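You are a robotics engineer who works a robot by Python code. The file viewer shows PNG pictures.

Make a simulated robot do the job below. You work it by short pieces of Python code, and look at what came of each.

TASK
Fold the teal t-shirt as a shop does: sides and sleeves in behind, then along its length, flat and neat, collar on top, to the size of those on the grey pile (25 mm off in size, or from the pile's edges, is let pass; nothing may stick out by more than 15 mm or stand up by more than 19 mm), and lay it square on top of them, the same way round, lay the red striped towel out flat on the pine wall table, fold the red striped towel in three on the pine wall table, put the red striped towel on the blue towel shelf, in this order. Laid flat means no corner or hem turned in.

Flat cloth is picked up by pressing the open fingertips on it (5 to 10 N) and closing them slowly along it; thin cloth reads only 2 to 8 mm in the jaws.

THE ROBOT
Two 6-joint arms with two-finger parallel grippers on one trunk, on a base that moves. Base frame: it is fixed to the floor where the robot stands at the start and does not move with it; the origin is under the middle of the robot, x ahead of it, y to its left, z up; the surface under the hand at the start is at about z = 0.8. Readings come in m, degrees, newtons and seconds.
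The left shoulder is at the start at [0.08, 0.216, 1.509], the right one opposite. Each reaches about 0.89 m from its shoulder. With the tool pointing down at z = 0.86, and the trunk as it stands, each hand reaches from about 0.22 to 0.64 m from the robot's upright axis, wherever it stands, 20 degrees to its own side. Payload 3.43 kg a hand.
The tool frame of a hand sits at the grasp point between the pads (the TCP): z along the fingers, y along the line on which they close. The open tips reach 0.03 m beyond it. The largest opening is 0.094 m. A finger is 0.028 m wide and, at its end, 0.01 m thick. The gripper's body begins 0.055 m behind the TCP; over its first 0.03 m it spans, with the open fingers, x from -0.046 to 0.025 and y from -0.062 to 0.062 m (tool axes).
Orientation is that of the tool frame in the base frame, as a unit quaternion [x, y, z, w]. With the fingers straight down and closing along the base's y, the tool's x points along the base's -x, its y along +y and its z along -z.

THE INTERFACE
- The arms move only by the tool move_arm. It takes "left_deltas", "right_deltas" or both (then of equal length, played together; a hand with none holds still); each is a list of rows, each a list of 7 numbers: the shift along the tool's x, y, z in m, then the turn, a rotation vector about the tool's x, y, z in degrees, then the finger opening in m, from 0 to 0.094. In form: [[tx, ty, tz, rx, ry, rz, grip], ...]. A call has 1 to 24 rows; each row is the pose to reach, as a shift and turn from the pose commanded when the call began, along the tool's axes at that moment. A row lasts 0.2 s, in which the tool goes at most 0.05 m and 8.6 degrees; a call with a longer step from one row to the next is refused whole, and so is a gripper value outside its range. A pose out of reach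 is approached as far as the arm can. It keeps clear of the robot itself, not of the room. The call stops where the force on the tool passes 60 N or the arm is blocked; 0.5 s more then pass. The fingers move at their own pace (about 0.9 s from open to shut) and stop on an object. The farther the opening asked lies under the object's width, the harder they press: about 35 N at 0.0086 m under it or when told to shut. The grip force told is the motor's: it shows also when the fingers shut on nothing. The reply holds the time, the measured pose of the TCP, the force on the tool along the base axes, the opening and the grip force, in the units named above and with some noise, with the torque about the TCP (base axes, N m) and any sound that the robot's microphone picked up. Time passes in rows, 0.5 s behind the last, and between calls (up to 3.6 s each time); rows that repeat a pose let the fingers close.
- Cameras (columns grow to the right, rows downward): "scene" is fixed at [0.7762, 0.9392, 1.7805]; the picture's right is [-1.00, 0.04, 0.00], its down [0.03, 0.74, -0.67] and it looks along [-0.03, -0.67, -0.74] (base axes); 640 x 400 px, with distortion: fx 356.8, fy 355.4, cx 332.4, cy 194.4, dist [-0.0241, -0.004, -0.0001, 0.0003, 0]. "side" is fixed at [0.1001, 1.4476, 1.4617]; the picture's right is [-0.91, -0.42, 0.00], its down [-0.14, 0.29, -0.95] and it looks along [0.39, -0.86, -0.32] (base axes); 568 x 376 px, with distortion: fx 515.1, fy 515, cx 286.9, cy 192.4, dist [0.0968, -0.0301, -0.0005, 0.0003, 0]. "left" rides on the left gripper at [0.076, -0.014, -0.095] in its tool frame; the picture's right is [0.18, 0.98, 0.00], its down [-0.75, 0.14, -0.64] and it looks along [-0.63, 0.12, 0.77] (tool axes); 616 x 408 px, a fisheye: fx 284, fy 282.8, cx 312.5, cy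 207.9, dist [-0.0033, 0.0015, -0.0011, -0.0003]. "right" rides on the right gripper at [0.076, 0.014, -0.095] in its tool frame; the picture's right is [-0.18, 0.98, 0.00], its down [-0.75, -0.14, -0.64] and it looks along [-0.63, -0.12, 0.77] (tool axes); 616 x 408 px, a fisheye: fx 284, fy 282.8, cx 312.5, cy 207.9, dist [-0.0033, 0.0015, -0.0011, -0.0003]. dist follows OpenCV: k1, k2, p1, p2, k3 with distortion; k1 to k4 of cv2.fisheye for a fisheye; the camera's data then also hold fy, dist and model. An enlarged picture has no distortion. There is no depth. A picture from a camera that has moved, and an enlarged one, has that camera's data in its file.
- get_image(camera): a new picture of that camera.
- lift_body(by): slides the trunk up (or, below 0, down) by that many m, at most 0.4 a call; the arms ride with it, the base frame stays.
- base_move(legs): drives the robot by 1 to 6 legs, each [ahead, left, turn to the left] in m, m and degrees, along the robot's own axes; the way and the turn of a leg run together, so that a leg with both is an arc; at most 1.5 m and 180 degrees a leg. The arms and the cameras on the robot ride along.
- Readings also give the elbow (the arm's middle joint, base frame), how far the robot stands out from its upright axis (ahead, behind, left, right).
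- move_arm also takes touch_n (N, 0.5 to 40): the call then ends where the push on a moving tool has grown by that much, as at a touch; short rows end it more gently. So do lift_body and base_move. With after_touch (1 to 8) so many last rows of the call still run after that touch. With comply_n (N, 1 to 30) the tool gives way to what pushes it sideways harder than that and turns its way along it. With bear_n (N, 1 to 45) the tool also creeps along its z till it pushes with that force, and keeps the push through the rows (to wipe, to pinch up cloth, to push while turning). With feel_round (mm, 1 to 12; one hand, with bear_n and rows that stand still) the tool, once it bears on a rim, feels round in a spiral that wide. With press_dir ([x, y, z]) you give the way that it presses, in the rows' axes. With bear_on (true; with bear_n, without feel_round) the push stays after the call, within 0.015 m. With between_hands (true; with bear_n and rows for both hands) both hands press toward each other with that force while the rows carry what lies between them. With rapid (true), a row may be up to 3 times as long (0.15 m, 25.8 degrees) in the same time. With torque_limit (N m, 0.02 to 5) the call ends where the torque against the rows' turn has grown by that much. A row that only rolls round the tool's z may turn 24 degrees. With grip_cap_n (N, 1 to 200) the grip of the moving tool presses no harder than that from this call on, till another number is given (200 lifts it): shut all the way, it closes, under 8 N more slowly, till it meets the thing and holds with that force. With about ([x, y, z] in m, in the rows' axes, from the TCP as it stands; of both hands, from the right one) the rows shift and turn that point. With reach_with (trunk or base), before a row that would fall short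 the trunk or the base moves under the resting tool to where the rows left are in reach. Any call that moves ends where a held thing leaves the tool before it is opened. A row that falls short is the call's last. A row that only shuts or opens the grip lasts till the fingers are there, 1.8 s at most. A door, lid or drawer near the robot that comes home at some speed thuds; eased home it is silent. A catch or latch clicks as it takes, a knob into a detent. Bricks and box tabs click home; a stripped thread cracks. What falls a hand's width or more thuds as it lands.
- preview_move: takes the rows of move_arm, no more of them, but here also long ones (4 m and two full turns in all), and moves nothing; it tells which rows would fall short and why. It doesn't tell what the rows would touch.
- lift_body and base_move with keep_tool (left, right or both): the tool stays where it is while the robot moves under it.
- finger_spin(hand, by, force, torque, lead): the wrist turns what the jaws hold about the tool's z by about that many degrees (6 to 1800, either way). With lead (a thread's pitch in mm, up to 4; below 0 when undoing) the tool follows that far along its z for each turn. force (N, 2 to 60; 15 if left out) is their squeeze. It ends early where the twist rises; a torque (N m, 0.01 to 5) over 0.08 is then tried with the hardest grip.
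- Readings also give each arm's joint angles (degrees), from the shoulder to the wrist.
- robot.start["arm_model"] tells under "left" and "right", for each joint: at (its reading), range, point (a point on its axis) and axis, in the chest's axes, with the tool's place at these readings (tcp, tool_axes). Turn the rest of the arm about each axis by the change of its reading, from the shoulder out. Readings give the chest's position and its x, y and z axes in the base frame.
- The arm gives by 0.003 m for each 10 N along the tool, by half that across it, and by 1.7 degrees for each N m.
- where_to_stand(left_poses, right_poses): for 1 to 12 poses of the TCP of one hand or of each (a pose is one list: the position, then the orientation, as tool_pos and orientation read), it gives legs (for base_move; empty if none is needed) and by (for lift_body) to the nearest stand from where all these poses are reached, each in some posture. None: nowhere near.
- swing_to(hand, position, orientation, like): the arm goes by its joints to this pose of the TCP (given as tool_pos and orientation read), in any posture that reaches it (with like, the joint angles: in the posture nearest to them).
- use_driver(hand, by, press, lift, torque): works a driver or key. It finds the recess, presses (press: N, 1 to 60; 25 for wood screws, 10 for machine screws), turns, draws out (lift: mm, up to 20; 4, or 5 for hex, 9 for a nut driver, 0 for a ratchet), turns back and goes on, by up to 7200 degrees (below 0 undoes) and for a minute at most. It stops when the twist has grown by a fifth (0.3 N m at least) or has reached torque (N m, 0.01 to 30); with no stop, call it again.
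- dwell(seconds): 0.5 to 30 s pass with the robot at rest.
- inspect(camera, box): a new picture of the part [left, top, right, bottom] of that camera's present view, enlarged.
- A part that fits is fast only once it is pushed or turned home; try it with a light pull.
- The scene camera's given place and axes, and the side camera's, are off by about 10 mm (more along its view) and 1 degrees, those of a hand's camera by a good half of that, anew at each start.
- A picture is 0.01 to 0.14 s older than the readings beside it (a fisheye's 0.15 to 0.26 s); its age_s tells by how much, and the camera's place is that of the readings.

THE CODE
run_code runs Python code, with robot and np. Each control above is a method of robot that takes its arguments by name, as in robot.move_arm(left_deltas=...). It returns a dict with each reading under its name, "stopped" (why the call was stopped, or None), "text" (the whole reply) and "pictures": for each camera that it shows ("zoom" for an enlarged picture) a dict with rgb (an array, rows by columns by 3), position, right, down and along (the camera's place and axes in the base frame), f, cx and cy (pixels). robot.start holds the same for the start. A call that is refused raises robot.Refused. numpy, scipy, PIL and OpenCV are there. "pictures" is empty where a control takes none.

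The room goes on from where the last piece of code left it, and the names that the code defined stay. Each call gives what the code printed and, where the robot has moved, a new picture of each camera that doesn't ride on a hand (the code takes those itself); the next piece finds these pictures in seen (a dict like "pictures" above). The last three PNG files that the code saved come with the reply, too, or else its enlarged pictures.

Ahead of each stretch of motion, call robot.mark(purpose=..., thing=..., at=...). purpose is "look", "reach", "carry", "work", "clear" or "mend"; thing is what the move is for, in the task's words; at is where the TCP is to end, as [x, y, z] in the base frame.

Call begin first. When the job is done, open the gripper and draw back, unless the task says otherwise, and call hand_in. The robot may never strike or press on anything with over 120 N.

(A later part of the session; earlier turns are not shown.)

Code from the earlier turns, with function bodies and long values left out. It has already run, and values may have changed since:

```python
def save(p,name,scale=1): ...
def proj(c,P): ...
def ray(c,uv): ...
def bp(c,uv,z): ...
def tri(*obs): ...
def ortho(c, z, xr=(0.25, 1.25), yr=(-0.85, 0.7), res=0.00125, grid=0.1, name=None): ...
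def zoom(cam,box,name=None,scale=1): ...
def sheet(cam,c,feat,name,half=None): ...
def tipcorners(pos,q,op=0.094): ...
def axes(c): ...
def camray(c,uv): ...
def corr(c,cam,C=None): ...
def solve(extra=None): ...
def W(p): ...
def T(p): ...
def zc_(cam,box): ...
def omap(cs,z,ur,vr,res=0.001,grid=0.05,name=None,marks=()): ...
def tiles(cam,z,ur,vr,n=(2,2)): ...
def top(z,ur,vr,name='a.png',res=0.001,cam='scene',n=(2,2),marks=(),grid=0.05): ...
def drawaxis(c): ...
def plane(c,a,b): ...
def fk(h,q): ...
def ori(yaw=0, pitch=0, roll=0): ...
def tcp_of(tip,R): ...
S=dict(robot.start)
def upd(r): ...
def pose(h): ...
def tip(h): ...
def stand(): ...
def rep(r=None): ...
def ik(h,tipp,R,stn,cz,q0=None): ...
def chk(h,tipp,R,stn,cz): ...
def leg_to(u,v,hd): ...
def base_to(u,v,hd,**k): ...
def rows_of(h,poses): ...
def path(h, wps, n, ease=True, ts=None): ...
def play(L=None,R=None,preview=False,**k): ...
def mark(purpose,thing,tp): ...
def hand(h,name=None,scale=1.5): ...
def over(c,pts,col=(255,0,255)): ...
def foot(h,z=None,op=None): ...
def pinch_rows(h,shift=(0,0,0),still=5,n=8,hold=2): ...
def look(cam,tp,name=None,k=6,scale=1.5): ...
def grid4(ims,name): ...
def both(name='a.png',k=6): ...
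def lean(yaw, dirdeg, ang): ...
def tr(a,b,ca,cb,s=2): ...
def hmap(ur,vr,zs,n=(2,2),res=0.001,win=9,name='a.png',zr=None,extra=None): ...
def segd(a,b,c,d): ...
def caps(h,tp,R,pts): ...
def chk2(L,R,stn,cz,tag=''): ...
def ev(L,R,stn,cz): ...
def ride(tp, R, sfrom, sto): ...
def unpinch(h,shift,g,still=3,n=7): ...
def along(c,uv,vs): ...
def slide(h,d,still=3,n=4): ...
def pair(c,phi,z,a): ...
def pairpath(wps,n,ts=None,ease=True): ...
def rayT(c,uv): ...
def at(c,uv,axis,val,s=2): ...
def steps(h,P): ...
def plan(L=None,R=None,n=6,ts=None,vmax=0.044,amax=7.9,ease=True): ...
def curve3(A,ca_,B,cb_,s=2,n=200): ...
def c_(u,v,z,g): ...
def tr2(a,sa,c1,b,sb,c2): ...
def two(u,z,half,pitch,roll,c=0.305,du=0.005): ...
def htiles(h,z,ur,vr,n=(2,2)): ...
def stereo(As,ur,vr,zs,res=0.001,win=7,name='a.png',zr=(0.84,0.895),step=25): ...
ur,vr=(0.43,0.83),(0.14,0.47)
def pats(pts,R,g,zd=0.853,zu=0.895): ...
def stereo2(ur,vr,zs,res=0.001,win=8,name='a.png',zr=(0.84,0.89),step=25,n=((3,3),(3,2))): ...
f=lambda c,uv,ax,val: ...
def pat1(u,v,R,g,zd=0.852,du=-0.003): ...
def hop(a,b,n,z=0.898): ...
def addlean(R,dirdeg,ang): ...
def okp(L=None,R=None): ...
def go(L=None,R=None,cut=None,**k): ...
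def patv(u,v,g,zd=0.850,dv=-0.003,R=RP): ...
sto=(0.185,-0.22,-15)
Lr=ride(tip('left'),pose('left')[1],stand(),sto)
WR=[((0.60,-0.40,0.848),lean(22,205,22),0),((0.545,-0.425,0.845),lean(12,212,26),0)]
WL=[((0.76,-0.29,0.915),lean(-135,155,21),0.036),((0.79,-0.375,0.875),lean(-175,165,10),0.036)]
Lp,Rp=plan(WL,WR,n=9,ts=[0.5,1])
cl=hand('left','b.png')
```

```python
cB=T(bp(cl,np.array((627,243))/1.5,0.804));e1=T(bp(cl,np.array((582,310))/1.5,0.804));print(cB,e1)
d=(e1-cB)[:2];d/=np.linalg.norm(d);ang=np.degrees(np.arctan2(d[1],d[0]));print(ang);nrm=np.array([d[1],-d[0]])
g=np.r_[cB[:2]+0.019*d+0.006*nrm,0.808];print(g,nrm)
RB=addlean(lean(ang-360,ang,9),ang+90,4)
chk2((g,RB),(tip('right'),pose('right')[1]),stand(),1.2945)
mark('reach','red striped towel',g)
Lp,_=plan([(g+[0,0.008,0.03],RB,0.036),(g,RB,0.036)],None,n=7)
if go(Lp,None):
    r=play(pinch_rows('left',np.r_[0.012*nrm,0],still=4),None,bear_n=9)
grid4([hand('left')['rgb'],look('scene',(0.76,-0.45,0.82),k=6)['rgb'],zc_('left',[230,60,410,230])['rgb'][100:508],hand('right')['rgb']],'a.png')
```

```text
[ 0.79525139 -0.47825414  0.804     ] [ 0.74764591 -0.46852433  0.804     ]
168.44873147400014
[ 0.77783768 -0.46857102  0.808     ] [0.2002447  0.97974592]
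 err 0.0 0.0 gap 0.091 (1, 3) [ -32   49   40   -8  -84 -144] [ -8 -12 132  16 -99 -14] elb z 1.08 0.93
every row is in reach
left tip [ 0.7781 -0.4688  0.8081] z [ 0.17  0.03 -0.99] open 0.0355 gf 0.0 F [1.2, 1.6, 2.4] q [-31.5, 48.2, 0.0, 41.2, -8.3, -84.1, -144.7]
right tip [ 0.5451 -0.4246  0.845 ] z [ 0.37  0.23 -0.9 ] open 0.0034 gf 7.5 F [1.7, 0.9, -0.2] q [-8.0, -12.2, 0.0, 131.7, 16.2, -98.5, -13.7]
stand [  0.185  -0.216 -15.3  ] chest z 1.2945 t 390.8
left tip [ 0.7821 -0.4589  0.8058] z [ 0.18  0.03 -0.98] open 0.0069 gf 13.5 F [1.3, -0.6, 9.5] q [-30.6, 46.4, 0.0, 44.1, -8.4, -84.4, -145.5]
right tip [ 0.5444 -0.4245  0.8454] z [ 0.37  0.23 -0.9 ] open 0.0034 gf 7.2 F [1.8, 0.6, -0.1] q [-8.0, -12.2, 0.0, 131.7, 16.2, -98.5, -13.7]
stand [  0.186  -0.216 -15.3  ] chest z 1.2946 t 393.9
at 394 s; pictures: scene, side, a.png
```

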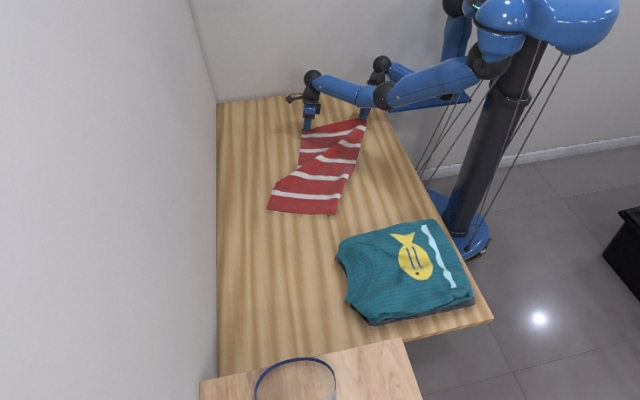

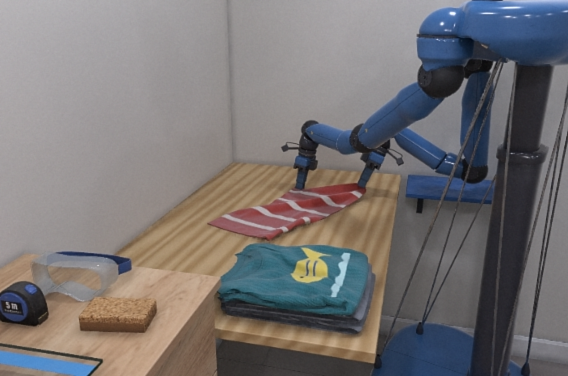

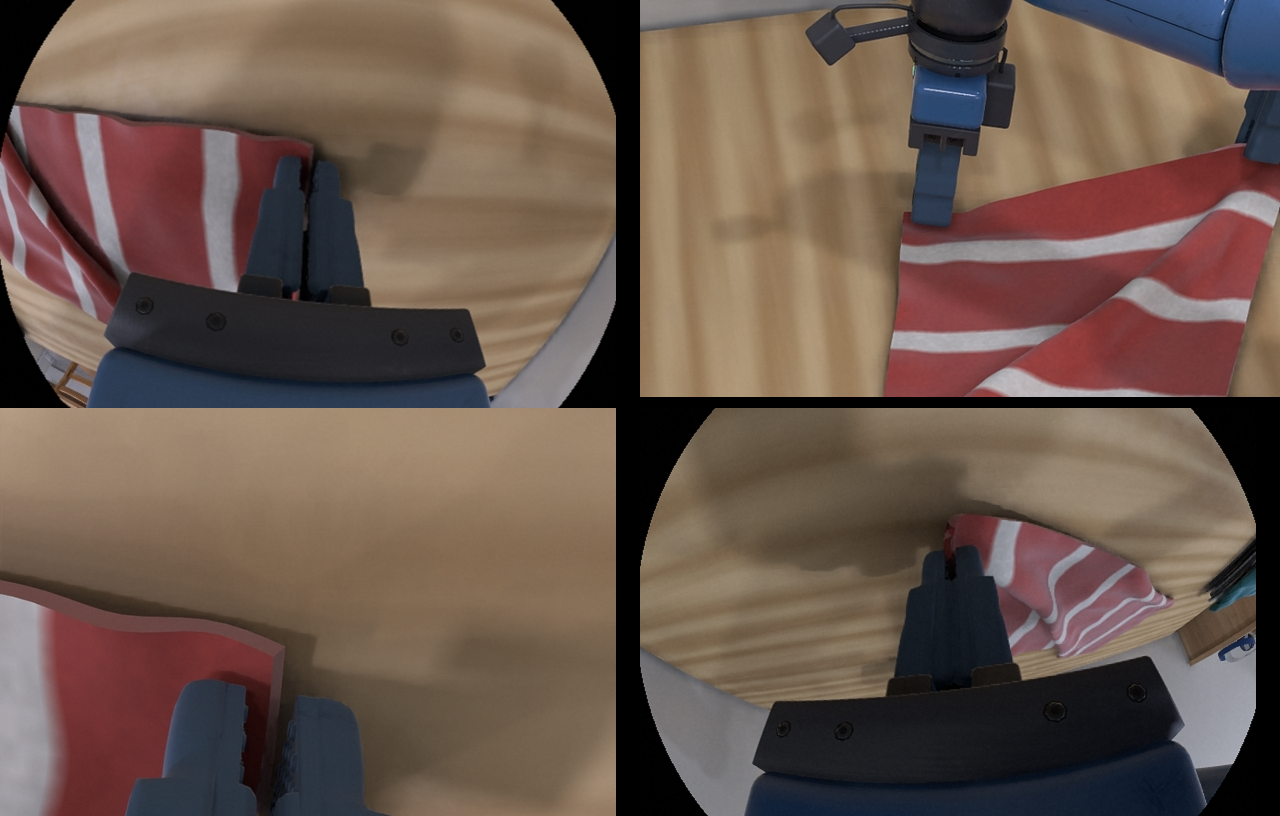

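```python
HW=0.120
def pr2(c,phi,z,a,ld=None):
    e=np.array([np.cos(np.radians(phi)),np.sin(np.radians(phi)),0]);c=np.array([c[0],c[1],z]);ld=90+phi if ld is None else ld
    return (c+HW*e,lean(-180+phi,ld,a),0),(c-HW*e,lean(phi,ld,a),0)
mark('carry','red striped towel',(0.94,-0.10,1.36))
a1=pr2((0.675,-0.44),2,0.86,20,185)
Lp,Rp=plan([a1[0]],[a1[1]],n=5)
r=go(Lp,Rp)
print(S['left_opening'],S['right_opening'])
Wp=[pr2((0.72,-0.41),35,0.92,30,172),pr2((0.78,-0.37),75,0.97,42,165)]
for w in Wp: chk2(w[0],w[1],stand(),1.2945)
grid4([hand('left')['rgb'],look('scene',(0.72,-0.42,0.85),k=5)['rgb'],zc_('left',[230,60,410,230])['rgb'][100:508],hand('right')['rgb']],'a.png')
```

```text
every row is in reach
left tip [ 0.795  -0.4336  0.8546] z [ 0.33  0.03 -0.94] open 0.0025 gf 34.9 F [0.3, 0.6, 0.5] q [-30.7, 38.6, 0.0, 65.6, -15.1, -91.6, -134.6]
right tip [ 0.5552 -0.4445  0.8601] z [ 0.34  0.03 -0.94] open 0.0034 gf 7.2 F [1.0, 1.5, -2.0] q [-14.1, -7.9, 0.0, 132.6, 2.3, -104.7, -2.1]
stand [  0.185  -0.216 -15.3  ] chest z 1.2945 t 395.3
0.0025 0.0034
 err 0.0 0.0 gap 0.117 (1, 3) [ -22   26   95  -14  -95 -112] [ -12    1  132   -2 -103  -39] elb z 0.99 0.93
 err 0.0 0.0 gap 0.140 (1, 1) [-13  15 118  -9 -92 -80] [-15  16 117 -10 -92 -79] elb z 0.95 0.96
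at 395 s; pictures: scene, side, a.png
```

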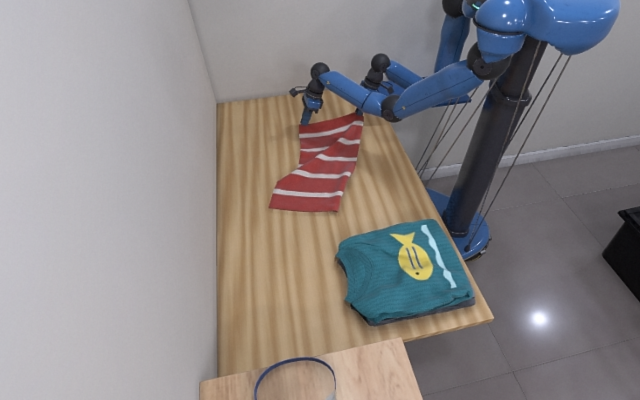

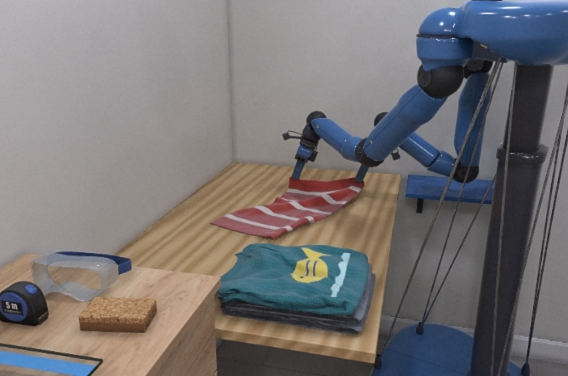

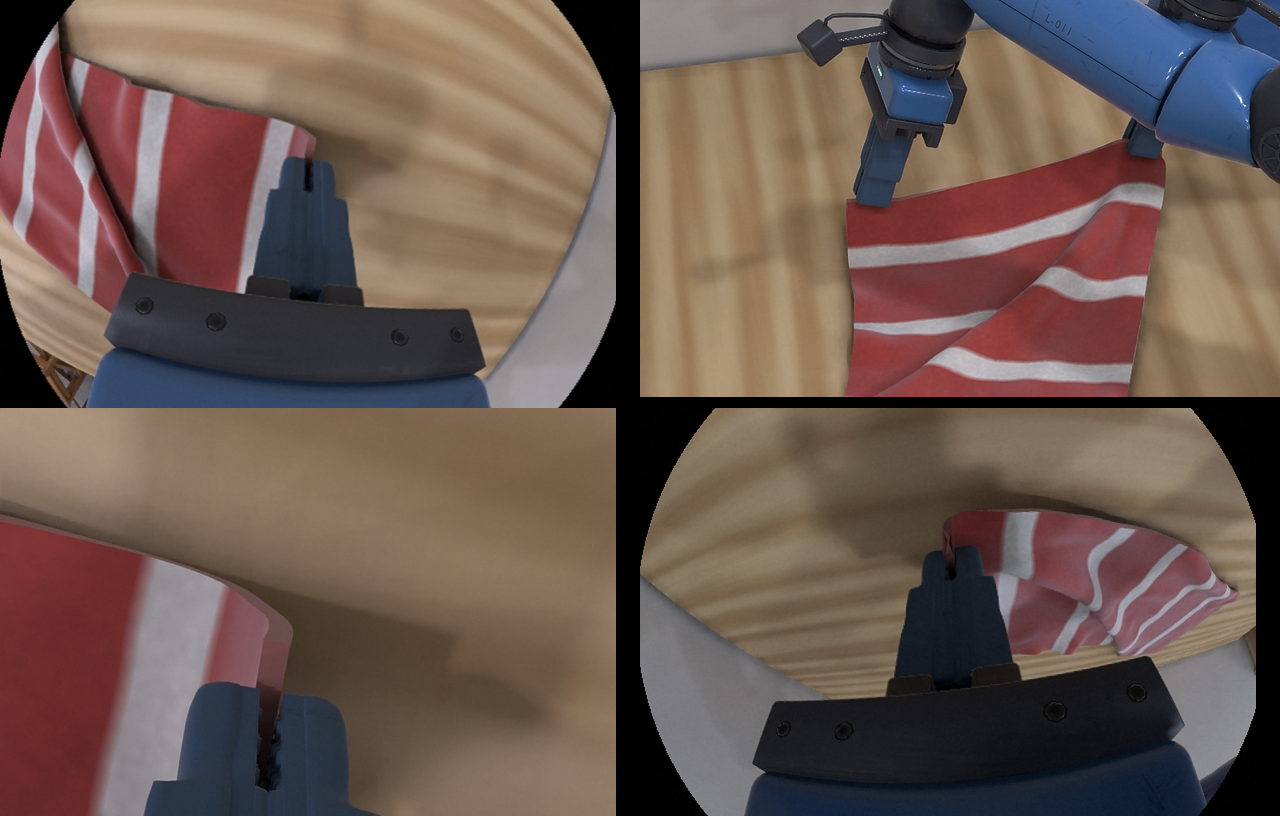

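```python
HW=0.1185
Wp=[pr2((0.72,-0.41),35,0.92,30,172),pr2((0.79,-0.375),75,0.99,45,165)]
Lp,Rp=plan([w[0] for w in Wp],[w[1] for w in Wp],n=10)
r=go(Lp,Rp)
if r:
    r=upd(robot.lift_body(by=0.21));rep(r)
if r and not r.get('stopped'):
    Wp=[pr2((0.83,-0.388),74.7,1.29,62,164.7),pr2((0.90,-0.408),74.7,1.37,76,164.7)]
    Lp,Rp=plan([w[0] for w in Wp],[w[1] for w in Wp],n=7)
    r=go(Lp,Rp)
look('scene',(0.88,-0.36,1.08),'a.png',k=2.2,scale=1.6);look('side',(0.88,-0.36,1.08),'b.png',k=2.2,scale=1.6)
```

```text
every row is in reach
left tip [ 0.8203 -0.2616  0.9906] z [ 0.68 -0.18 -0.71] open 0.0023 gf 34.8 F [1.9, 0.7, 0.1] q [-13.7, 16.6, 0.0, 118.5, -9.9, -90.9, -80.2]
right tip [ 0.7594 -0.4892  0.9892] z [ 0.68 -0.18 -0.71] open 0.0034 gf 7.7 F [0.6, -1.5, -1.0] q [-15.3, 16.9, 0.0, 117.7, -10.5, -90.6, -79.4]
stand [  0.185  -0.216 -15.3  ] chest z 1.2945 t 398.4
left tip [ 0.8213 -0.2619  1.1995] z [ 0.68 -0.18 -0.71] open 0.0023 gf 34.7 F [1.8, 1.1, 1.1] q [-13.7, 16.6, 0.0, 118.3, -9.9, -90.8, -80.3]
right tip [ 0.7603 -0.4898  1.1981] z [ 0.68 -0.18 -0.71] open 0.0034 gf 7.4 F [1.6, -0.5, -1.5] q [-15.2, 16.9, 0.0, 117.6, -10.5, -90.4, -79.3]
stand [  0.185  -0.216 -15.3  ] chest z 1.5043 t 401.7
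every row is in reach
left tip [ 0.9306 -0.2932  1.3711] z [ 0.94 -0.26 -0.24] open 0.0023 gf 34.8 F [2.5, 1.7, 2.1] q [-12.1, 29.5, 0.0, 111.1, -12.9, -65.5, -81.8]
right tip [ 0.8689 -0.5217  1.3712] z [ 0.93 -0.26 -0.24] open 0.0034 gf 7.5 F [3.3, -1.5, -0.8] q [-13.5, 29.7, 0.0, 110.6, -14.8, -65.4, -80.5]
stand [  0.186  -0.216 -15.3  ] chest z 1.5043 t 403.9
at 405 s; pictures: scene, side, a.png, b.png
```

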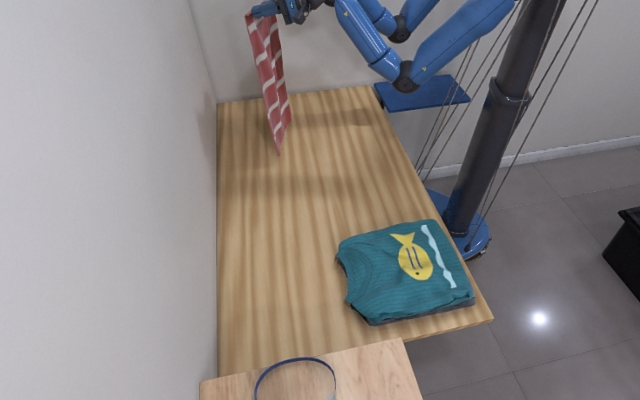

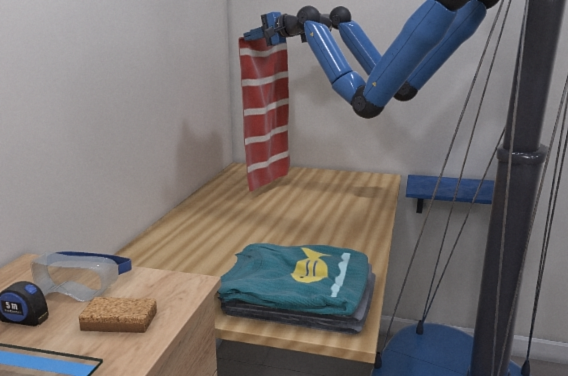

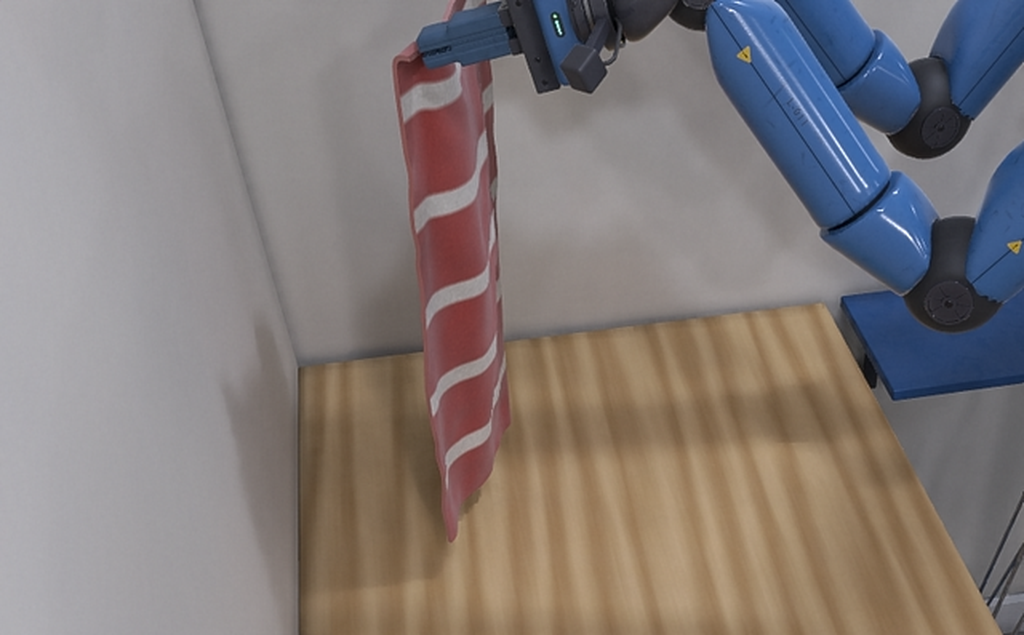

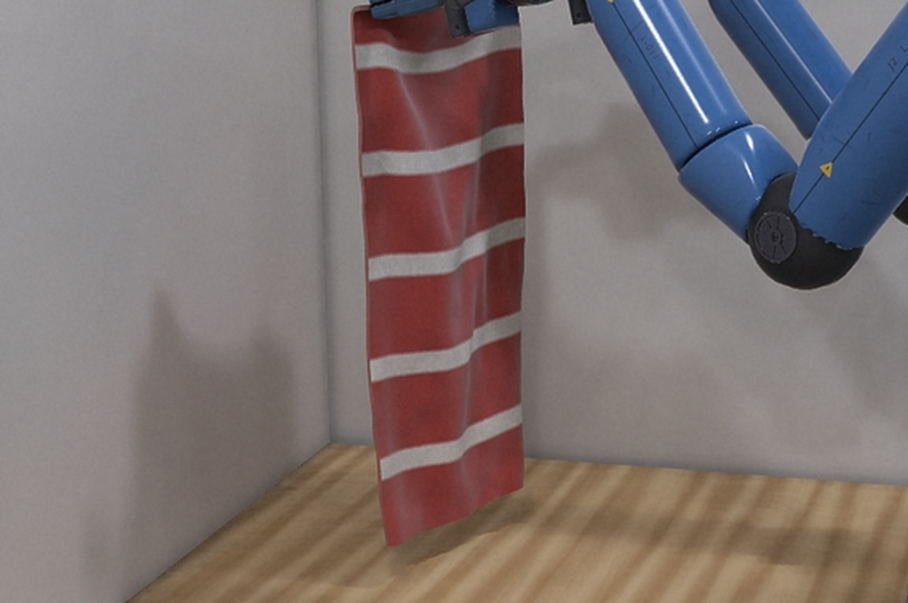

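```python
r=base_to(0.045,-0.22,0)
r=upd(robot.dwell(seconds=0.5))
ca=look('scene',(0.8,-0.22,0.95),'a.png',k=3,scale=2);cb=look('side',(0.8,-0.22,0.95),'b.png',k=3,scale=2)
for w in [pr2((0.965,-0.22),90,1.335,86),pr2((0.75,-0.22),90,1.10,74),pr2((0.55,-0.22),90,0.89,66),pr2((0.465,-0.22),90,0.818,62)]: chk2(w[0],w[1],stand(),1.504)
```

```text
left tip [ 0.7798 -0.0995  1.373 ] z [ 0.97 -0.   -0.24] open 0.0023 gf 34.9 F [1.8, 2.4, 0.5] q [-12.1, 29.4, 0.0, 111.2, -12.9, -65.5, -81.8]
right tip [ 0.7801 -0.336   1.3731] z [ 0.97 -0.   -0.24] open 0.0034 gf 7.4 F [3.3, 0.0, 0.6] q [-13.5, 29.6, 0.0, 110.6, -14.8, -65.4, -80.5]
stand [ 0.044 -0.223  0.1  ] chest z 1.5044 t 410.3
 err 0.0 0.0 gap 0.137 (1, 1) [ -9  49  57 -24 -22 -67] [ -9  49  57 -25 -23 -66] elb z 1.30 1.30
 err 0.0 0.0 gap 0.137 (1, 1) [-13   9  90 -28 -28 -61] [-14   9  90 -29 -29 -60] elb z 1.15 1.15
 err 0.0 0.0 gap 0.137 (1, 1) [-24 -13  80 -82 -22   2] [-25 -13  80 -82 -23   2] elb z 1.14 1.14
 err 0.0 0.0 gap 0.137 (1, 1) [-35 -17  70 -96 -31  25] [-37 -17  70 -94 -32  24] elb z 1.15 1.15
at 412 s; pictures: scene, side, a.png, b.png
```

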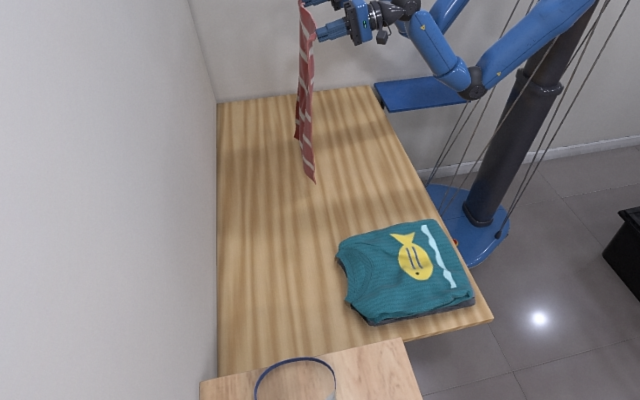

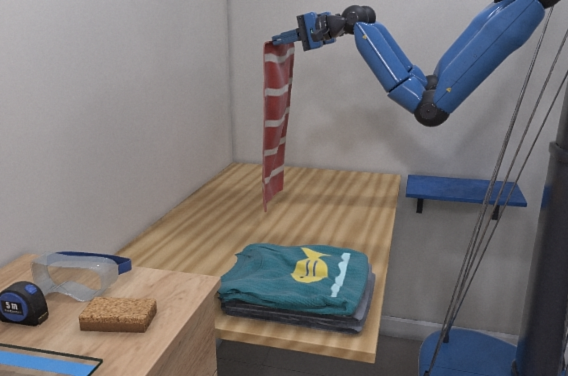

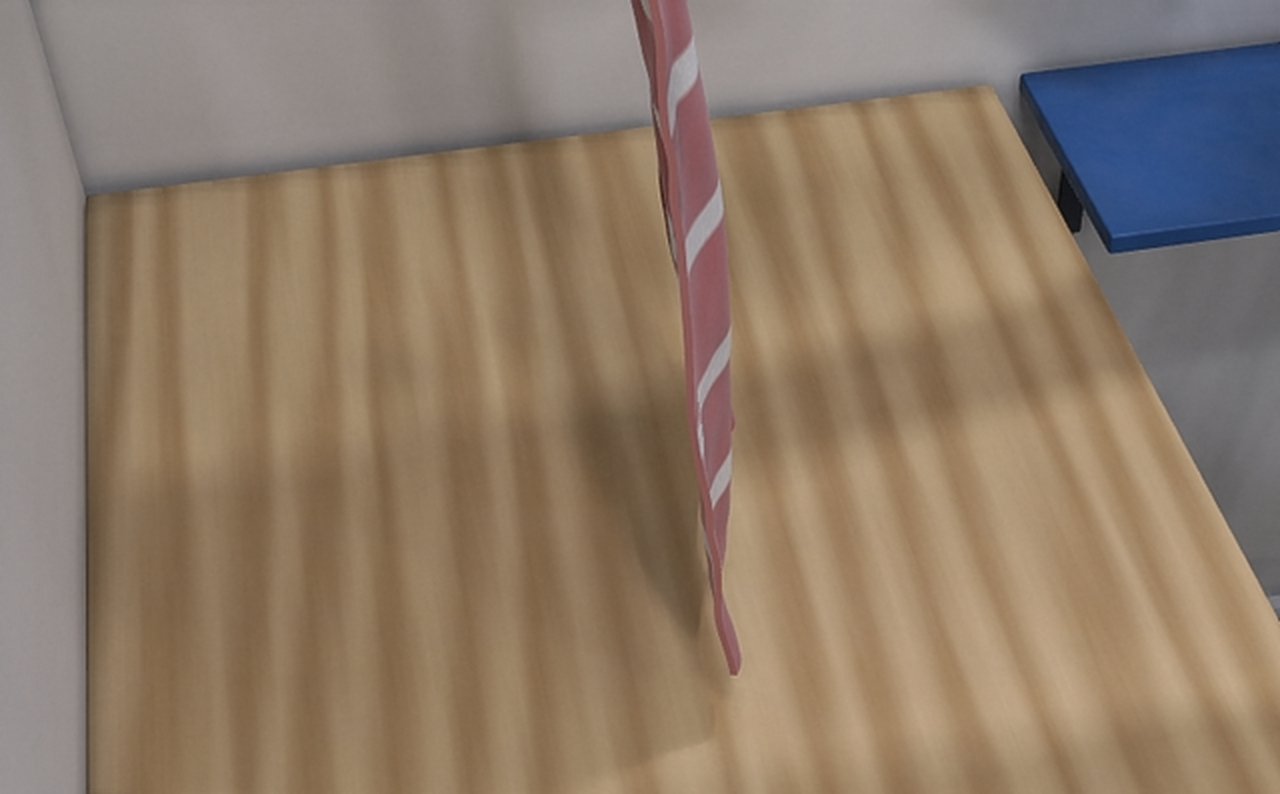

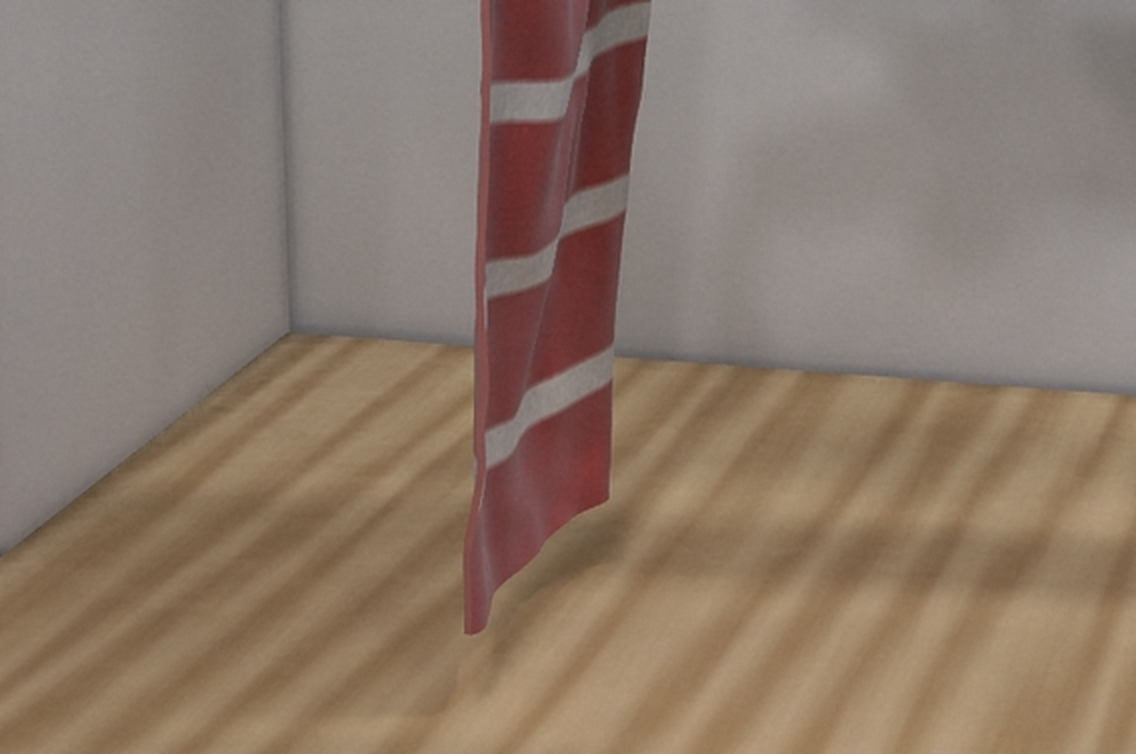

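```python
mark('work','red striped towel',(0.45,-0.10,0.818))
def pr3(u,z,a,c=-0.22,du=0.005):
    L,R=pr2((u,c),90,z,a);return (L[0]-[du,0,0],L[1],0),(R[0]+[du,0,0],R[1],0)
Wp=[pr3(0.90,1.378,82),pr3(0.975,1.365,86),pr3(0.945,1.315,85),pr3(0.87,1.235,82),pr3(0.73,1.095,75),pr3(0.57,0.93,67),pr3(0.49,0.85,63),pr3(0.455,0.822,62)]
Lp,Rp=plan([w[0] for w in Wp],[w[1] for w in Wp],n=30,ts=[0.13,0.27,0.37,0.48,0.64,0.82,0.93,1])
k=int(np.argmax([p[0][0] for p in Lp]))+1;print(len(Lp),k)
r=go(Lp,Rp,cut=[k,len(Lp)] if len(Lp)-k<=24 else None)
top(0.803,(0.38,1.10),(-0.50,0.05),'a.png',res=0.0008);look('side',(0.70,-0.22,0.81),'b.png',k=3.2,scale=2)
```

```text
36 11
every row is in reach
left tip [ 0.8486 -0.1011  1.2186] z [ 0.99  0.   -0.15] open 0.0023 gf 35.5 F [2.1, 0.5, 0.7] q [-10.9, 25.2, 0.0, 82.8, -22.6, -28.9, -68.6]
right tip [ 0.8593 -0.3385  1.2195] z [ 0.99  0.   -0.15] open 0.0034 gf 7.3 F [4.3, 0.9, -0.6] q [-11.1, 27.0, 0.0, 79.8, -24.0, -27.8, -66.6]
stand [ 0.044 -0.226 -0.2  ] chest z 1.5043 t 416.6
left tip [ 0.4514 -0.1026  0.8225] z [ 0.89 -0.   -0.46] open 0.0023 gf 35.0 F [1.2, 1.6, 1.2] q [-38.8, -18.8, 0.0, 72.6, -93.4, -33.6, 24.9]
right tip [ 0.4593 -0.3388  0.8221] z [ 0.88 -0.   -0.47] open 0.0034 gf 7.5 F [3.9, 0.2, 0.1] q [-38.0, -17.7, 0.0, 72.1, -92.4, -32.9, 23.0]
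stand [ 0.044 -0.226 -0.2  ] chest z 1.5043 t 421.3
at 421 s; pictures: scene, side, a.png, b.png
```

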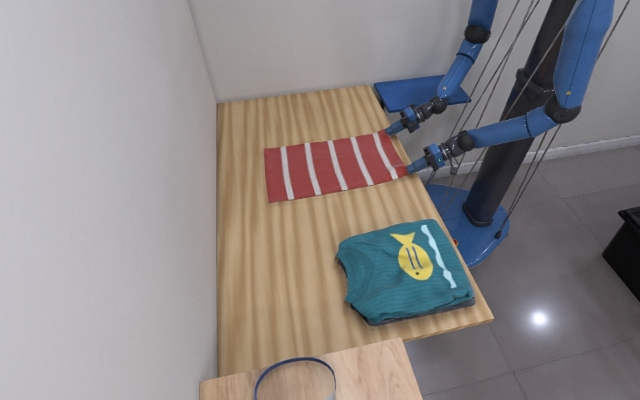

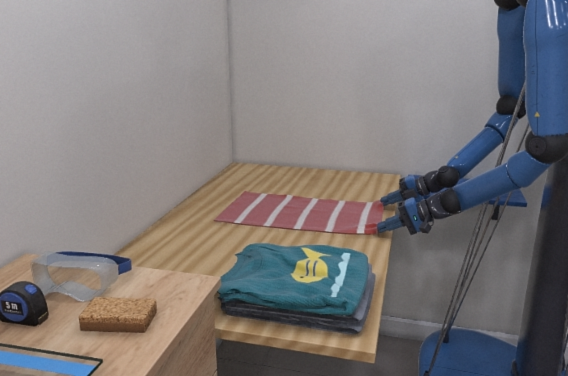

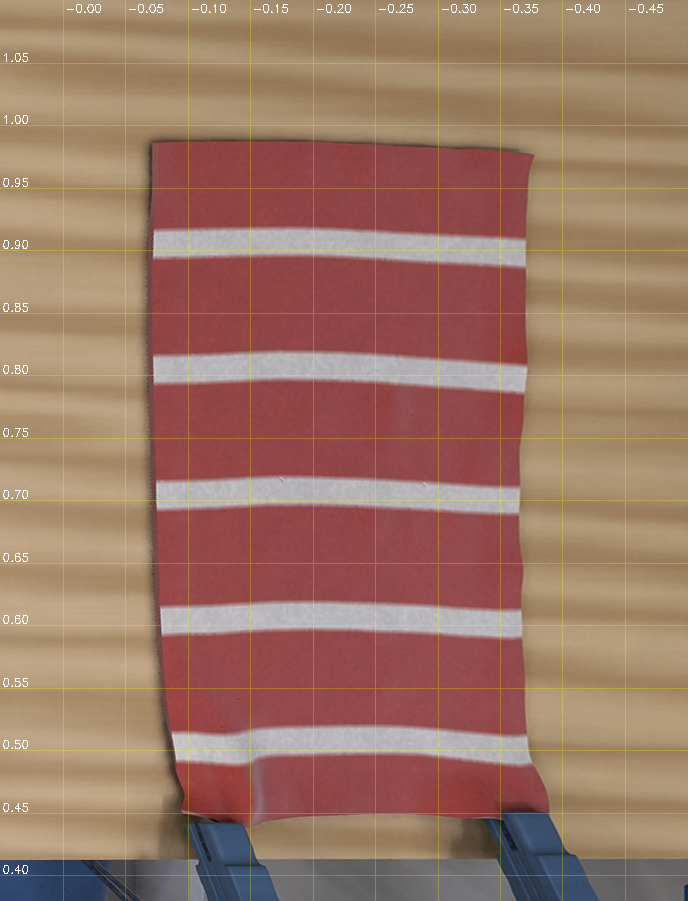

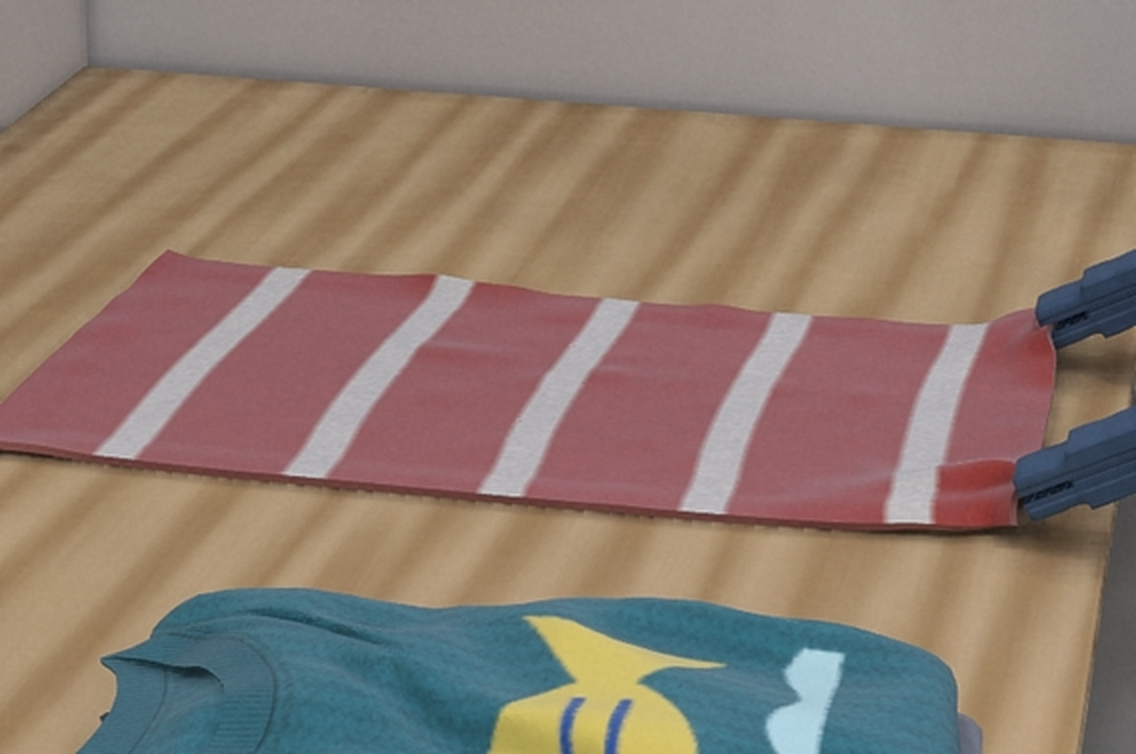

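```python
mark('clear','red striped towel',(0.40,-0.10,0.90))
P={}
for h,s in(('left',1),('right',-1)):
    p=tip(h);R=pose(h)[1];q=np.array([p[0]-0.002,p[1]+s*(0.010 if s>0 else 0.002),0.818])
    P[h]=[((p+q)/2,R,0),(q,R,0),(q,R,0.008),(q+[0,0,0.001],R,0.014),(q+[-0.004,0,0.001],R,0.015),(q+[-0.014,0,0.001],R,0.015),(q+[-0.028,0,0.003],R,0.015),(q+[-0.040,0,0.012],R,0.016)]
r=go(P['left'],P['right'])
RL0,RR0=lean(-90,180,4),lean(90,180,4)
Lp,Rp=plan([((0.385,-0.095,0.885),lean(-90,180,40),0.028),((0.365,-0.092,0.955),lean(-90,180,12),0.036)],[((0.385,-0.345,0.885),lean(90,180,40),0.028),((0.365,-0.348,0.955),lean(90,180,12),0.036)],n=8)
r=go(Lp,Rp)
top(0.803,(0.38,1.05),(-0.45,0.0),'a.png',res=0.0007);look('side',(0.70,-0.22,0.81),'b.png',k=3.2,scale=2)
```

```text
every row is in reach
left tip [ 0.4095 -0.0929  0.8298] z [ 0.88  0.   -0.47] open 0.0149 gf 0.2 F [2.4, 2.3, 0.5] q [-47.9, -24.6, 0.0, 78.2, -87.4, -40.9, 24.5]
right tip [ 0.4181 -0.3407  0.8305] z [ 0.88 -0.   -0.47] open 0.0168 gf 0.0 F [3.7, -0.1, -1.3] q [-48.6, -22.9, 0.0, 77.4, -86.2, -41.5, 23.0]
stand [ 0.044 -0.226 -0.2  ] chest z 1.5043 t 423.9
every row is in reach
left tip [ 0.3648 -0.0924  0.9552] z [ 0.21  0.   -0.98] open 0.0361 gf 0.0 F [1.4, 1.9, 1.1] q [-24.2, -23.5, 0.0, 125.1, -4.9, -90.4, -66.9]
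right tip [ 0.3645 -0.3468  0.9554] z [ 0.2  -0.   -0.98] open 0.0357 gf 0.1 F [1.2, 0.8, -1.4] q [-25.6, -22.8, 0.0, 124.8, -5.2, -91.4, -65.0]
stand [ 0.044 -0.226 -0.2  ] chest z 1.5043 t 426.0
at 426 s; pictures: scene, side, a.png, b.png
```

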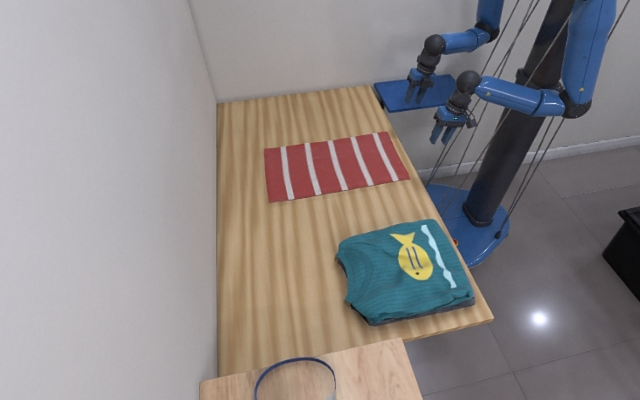

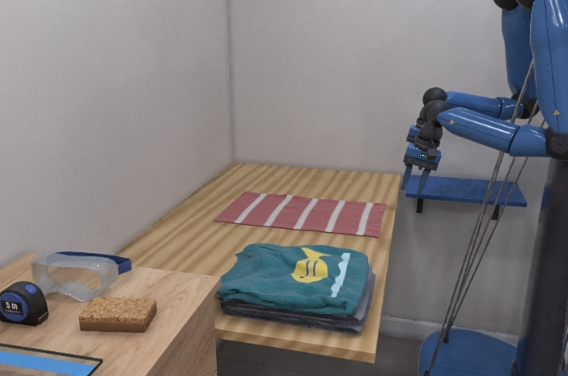

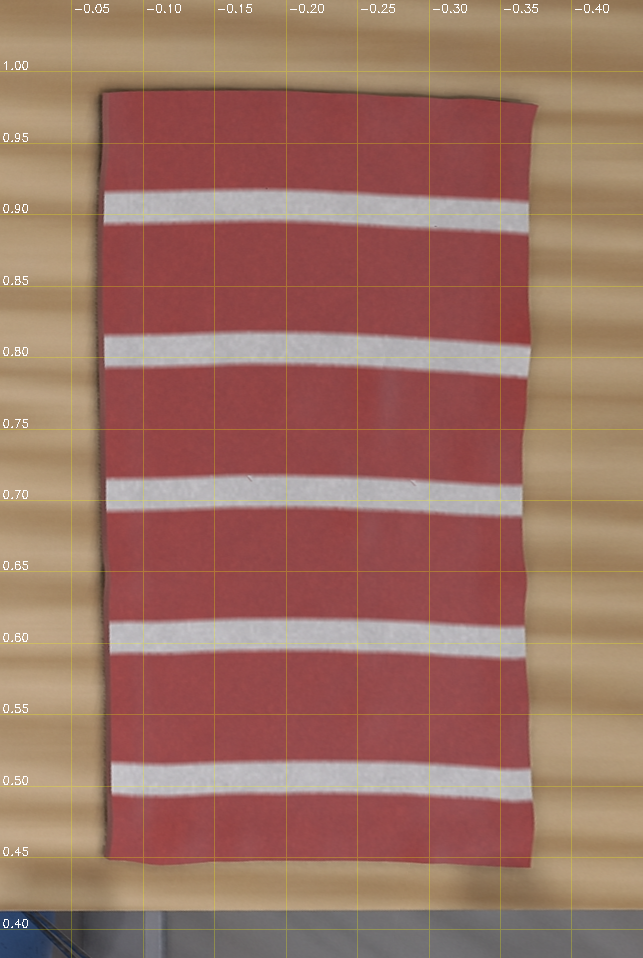

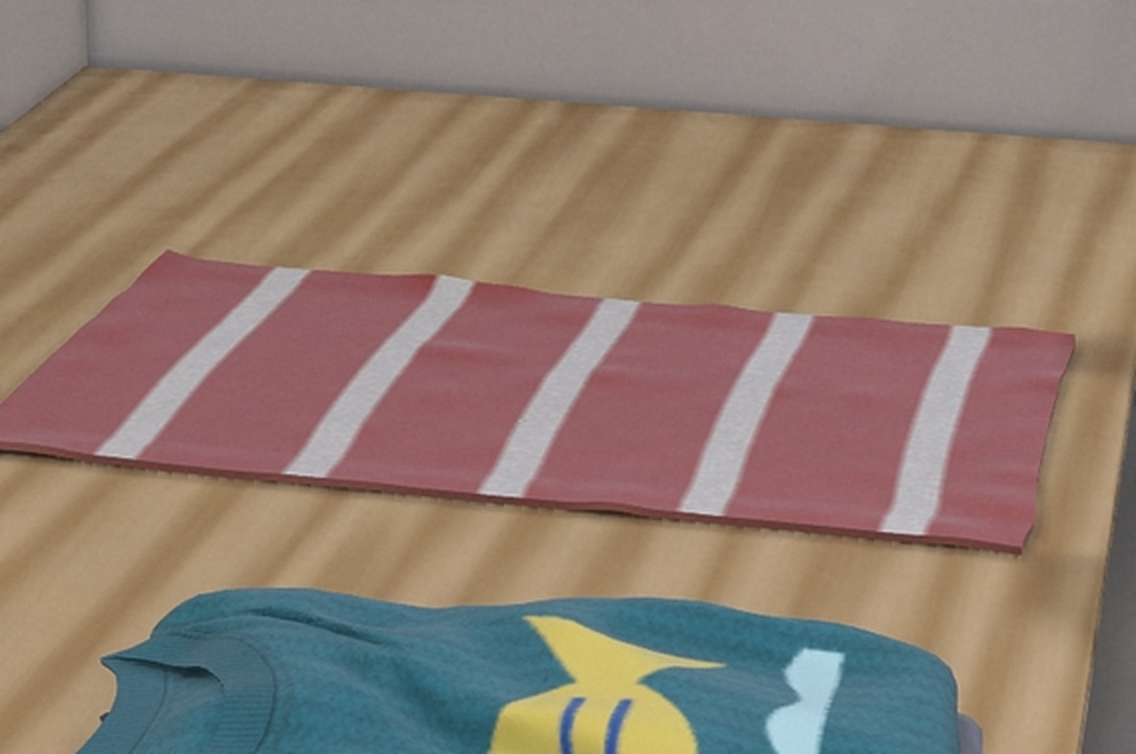

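```python
grid4([look('scene',(0.97,-0.36,0.805),k=10)['rgb'],look('side',(0.97,-0.36,0.805),k=10)['rgb'],look('scene',(0.97,-0.08,0.805),k=10)['rgb'],look('side',(0.97,-0.08,0.805),k=10)['rgb']],'a.png')
H,Q,ref=stereo2(ur,vr,np.arange(0.826,0.90,0.0015),name='b.png')
raw2=top(0.852,(0.42,0.84),(0.12,0.49),'c.png',res=0.0005,n=(3,3),grid=0.025)
```

```text
at 426 s; pictures: a.png, b.png, c.png
```

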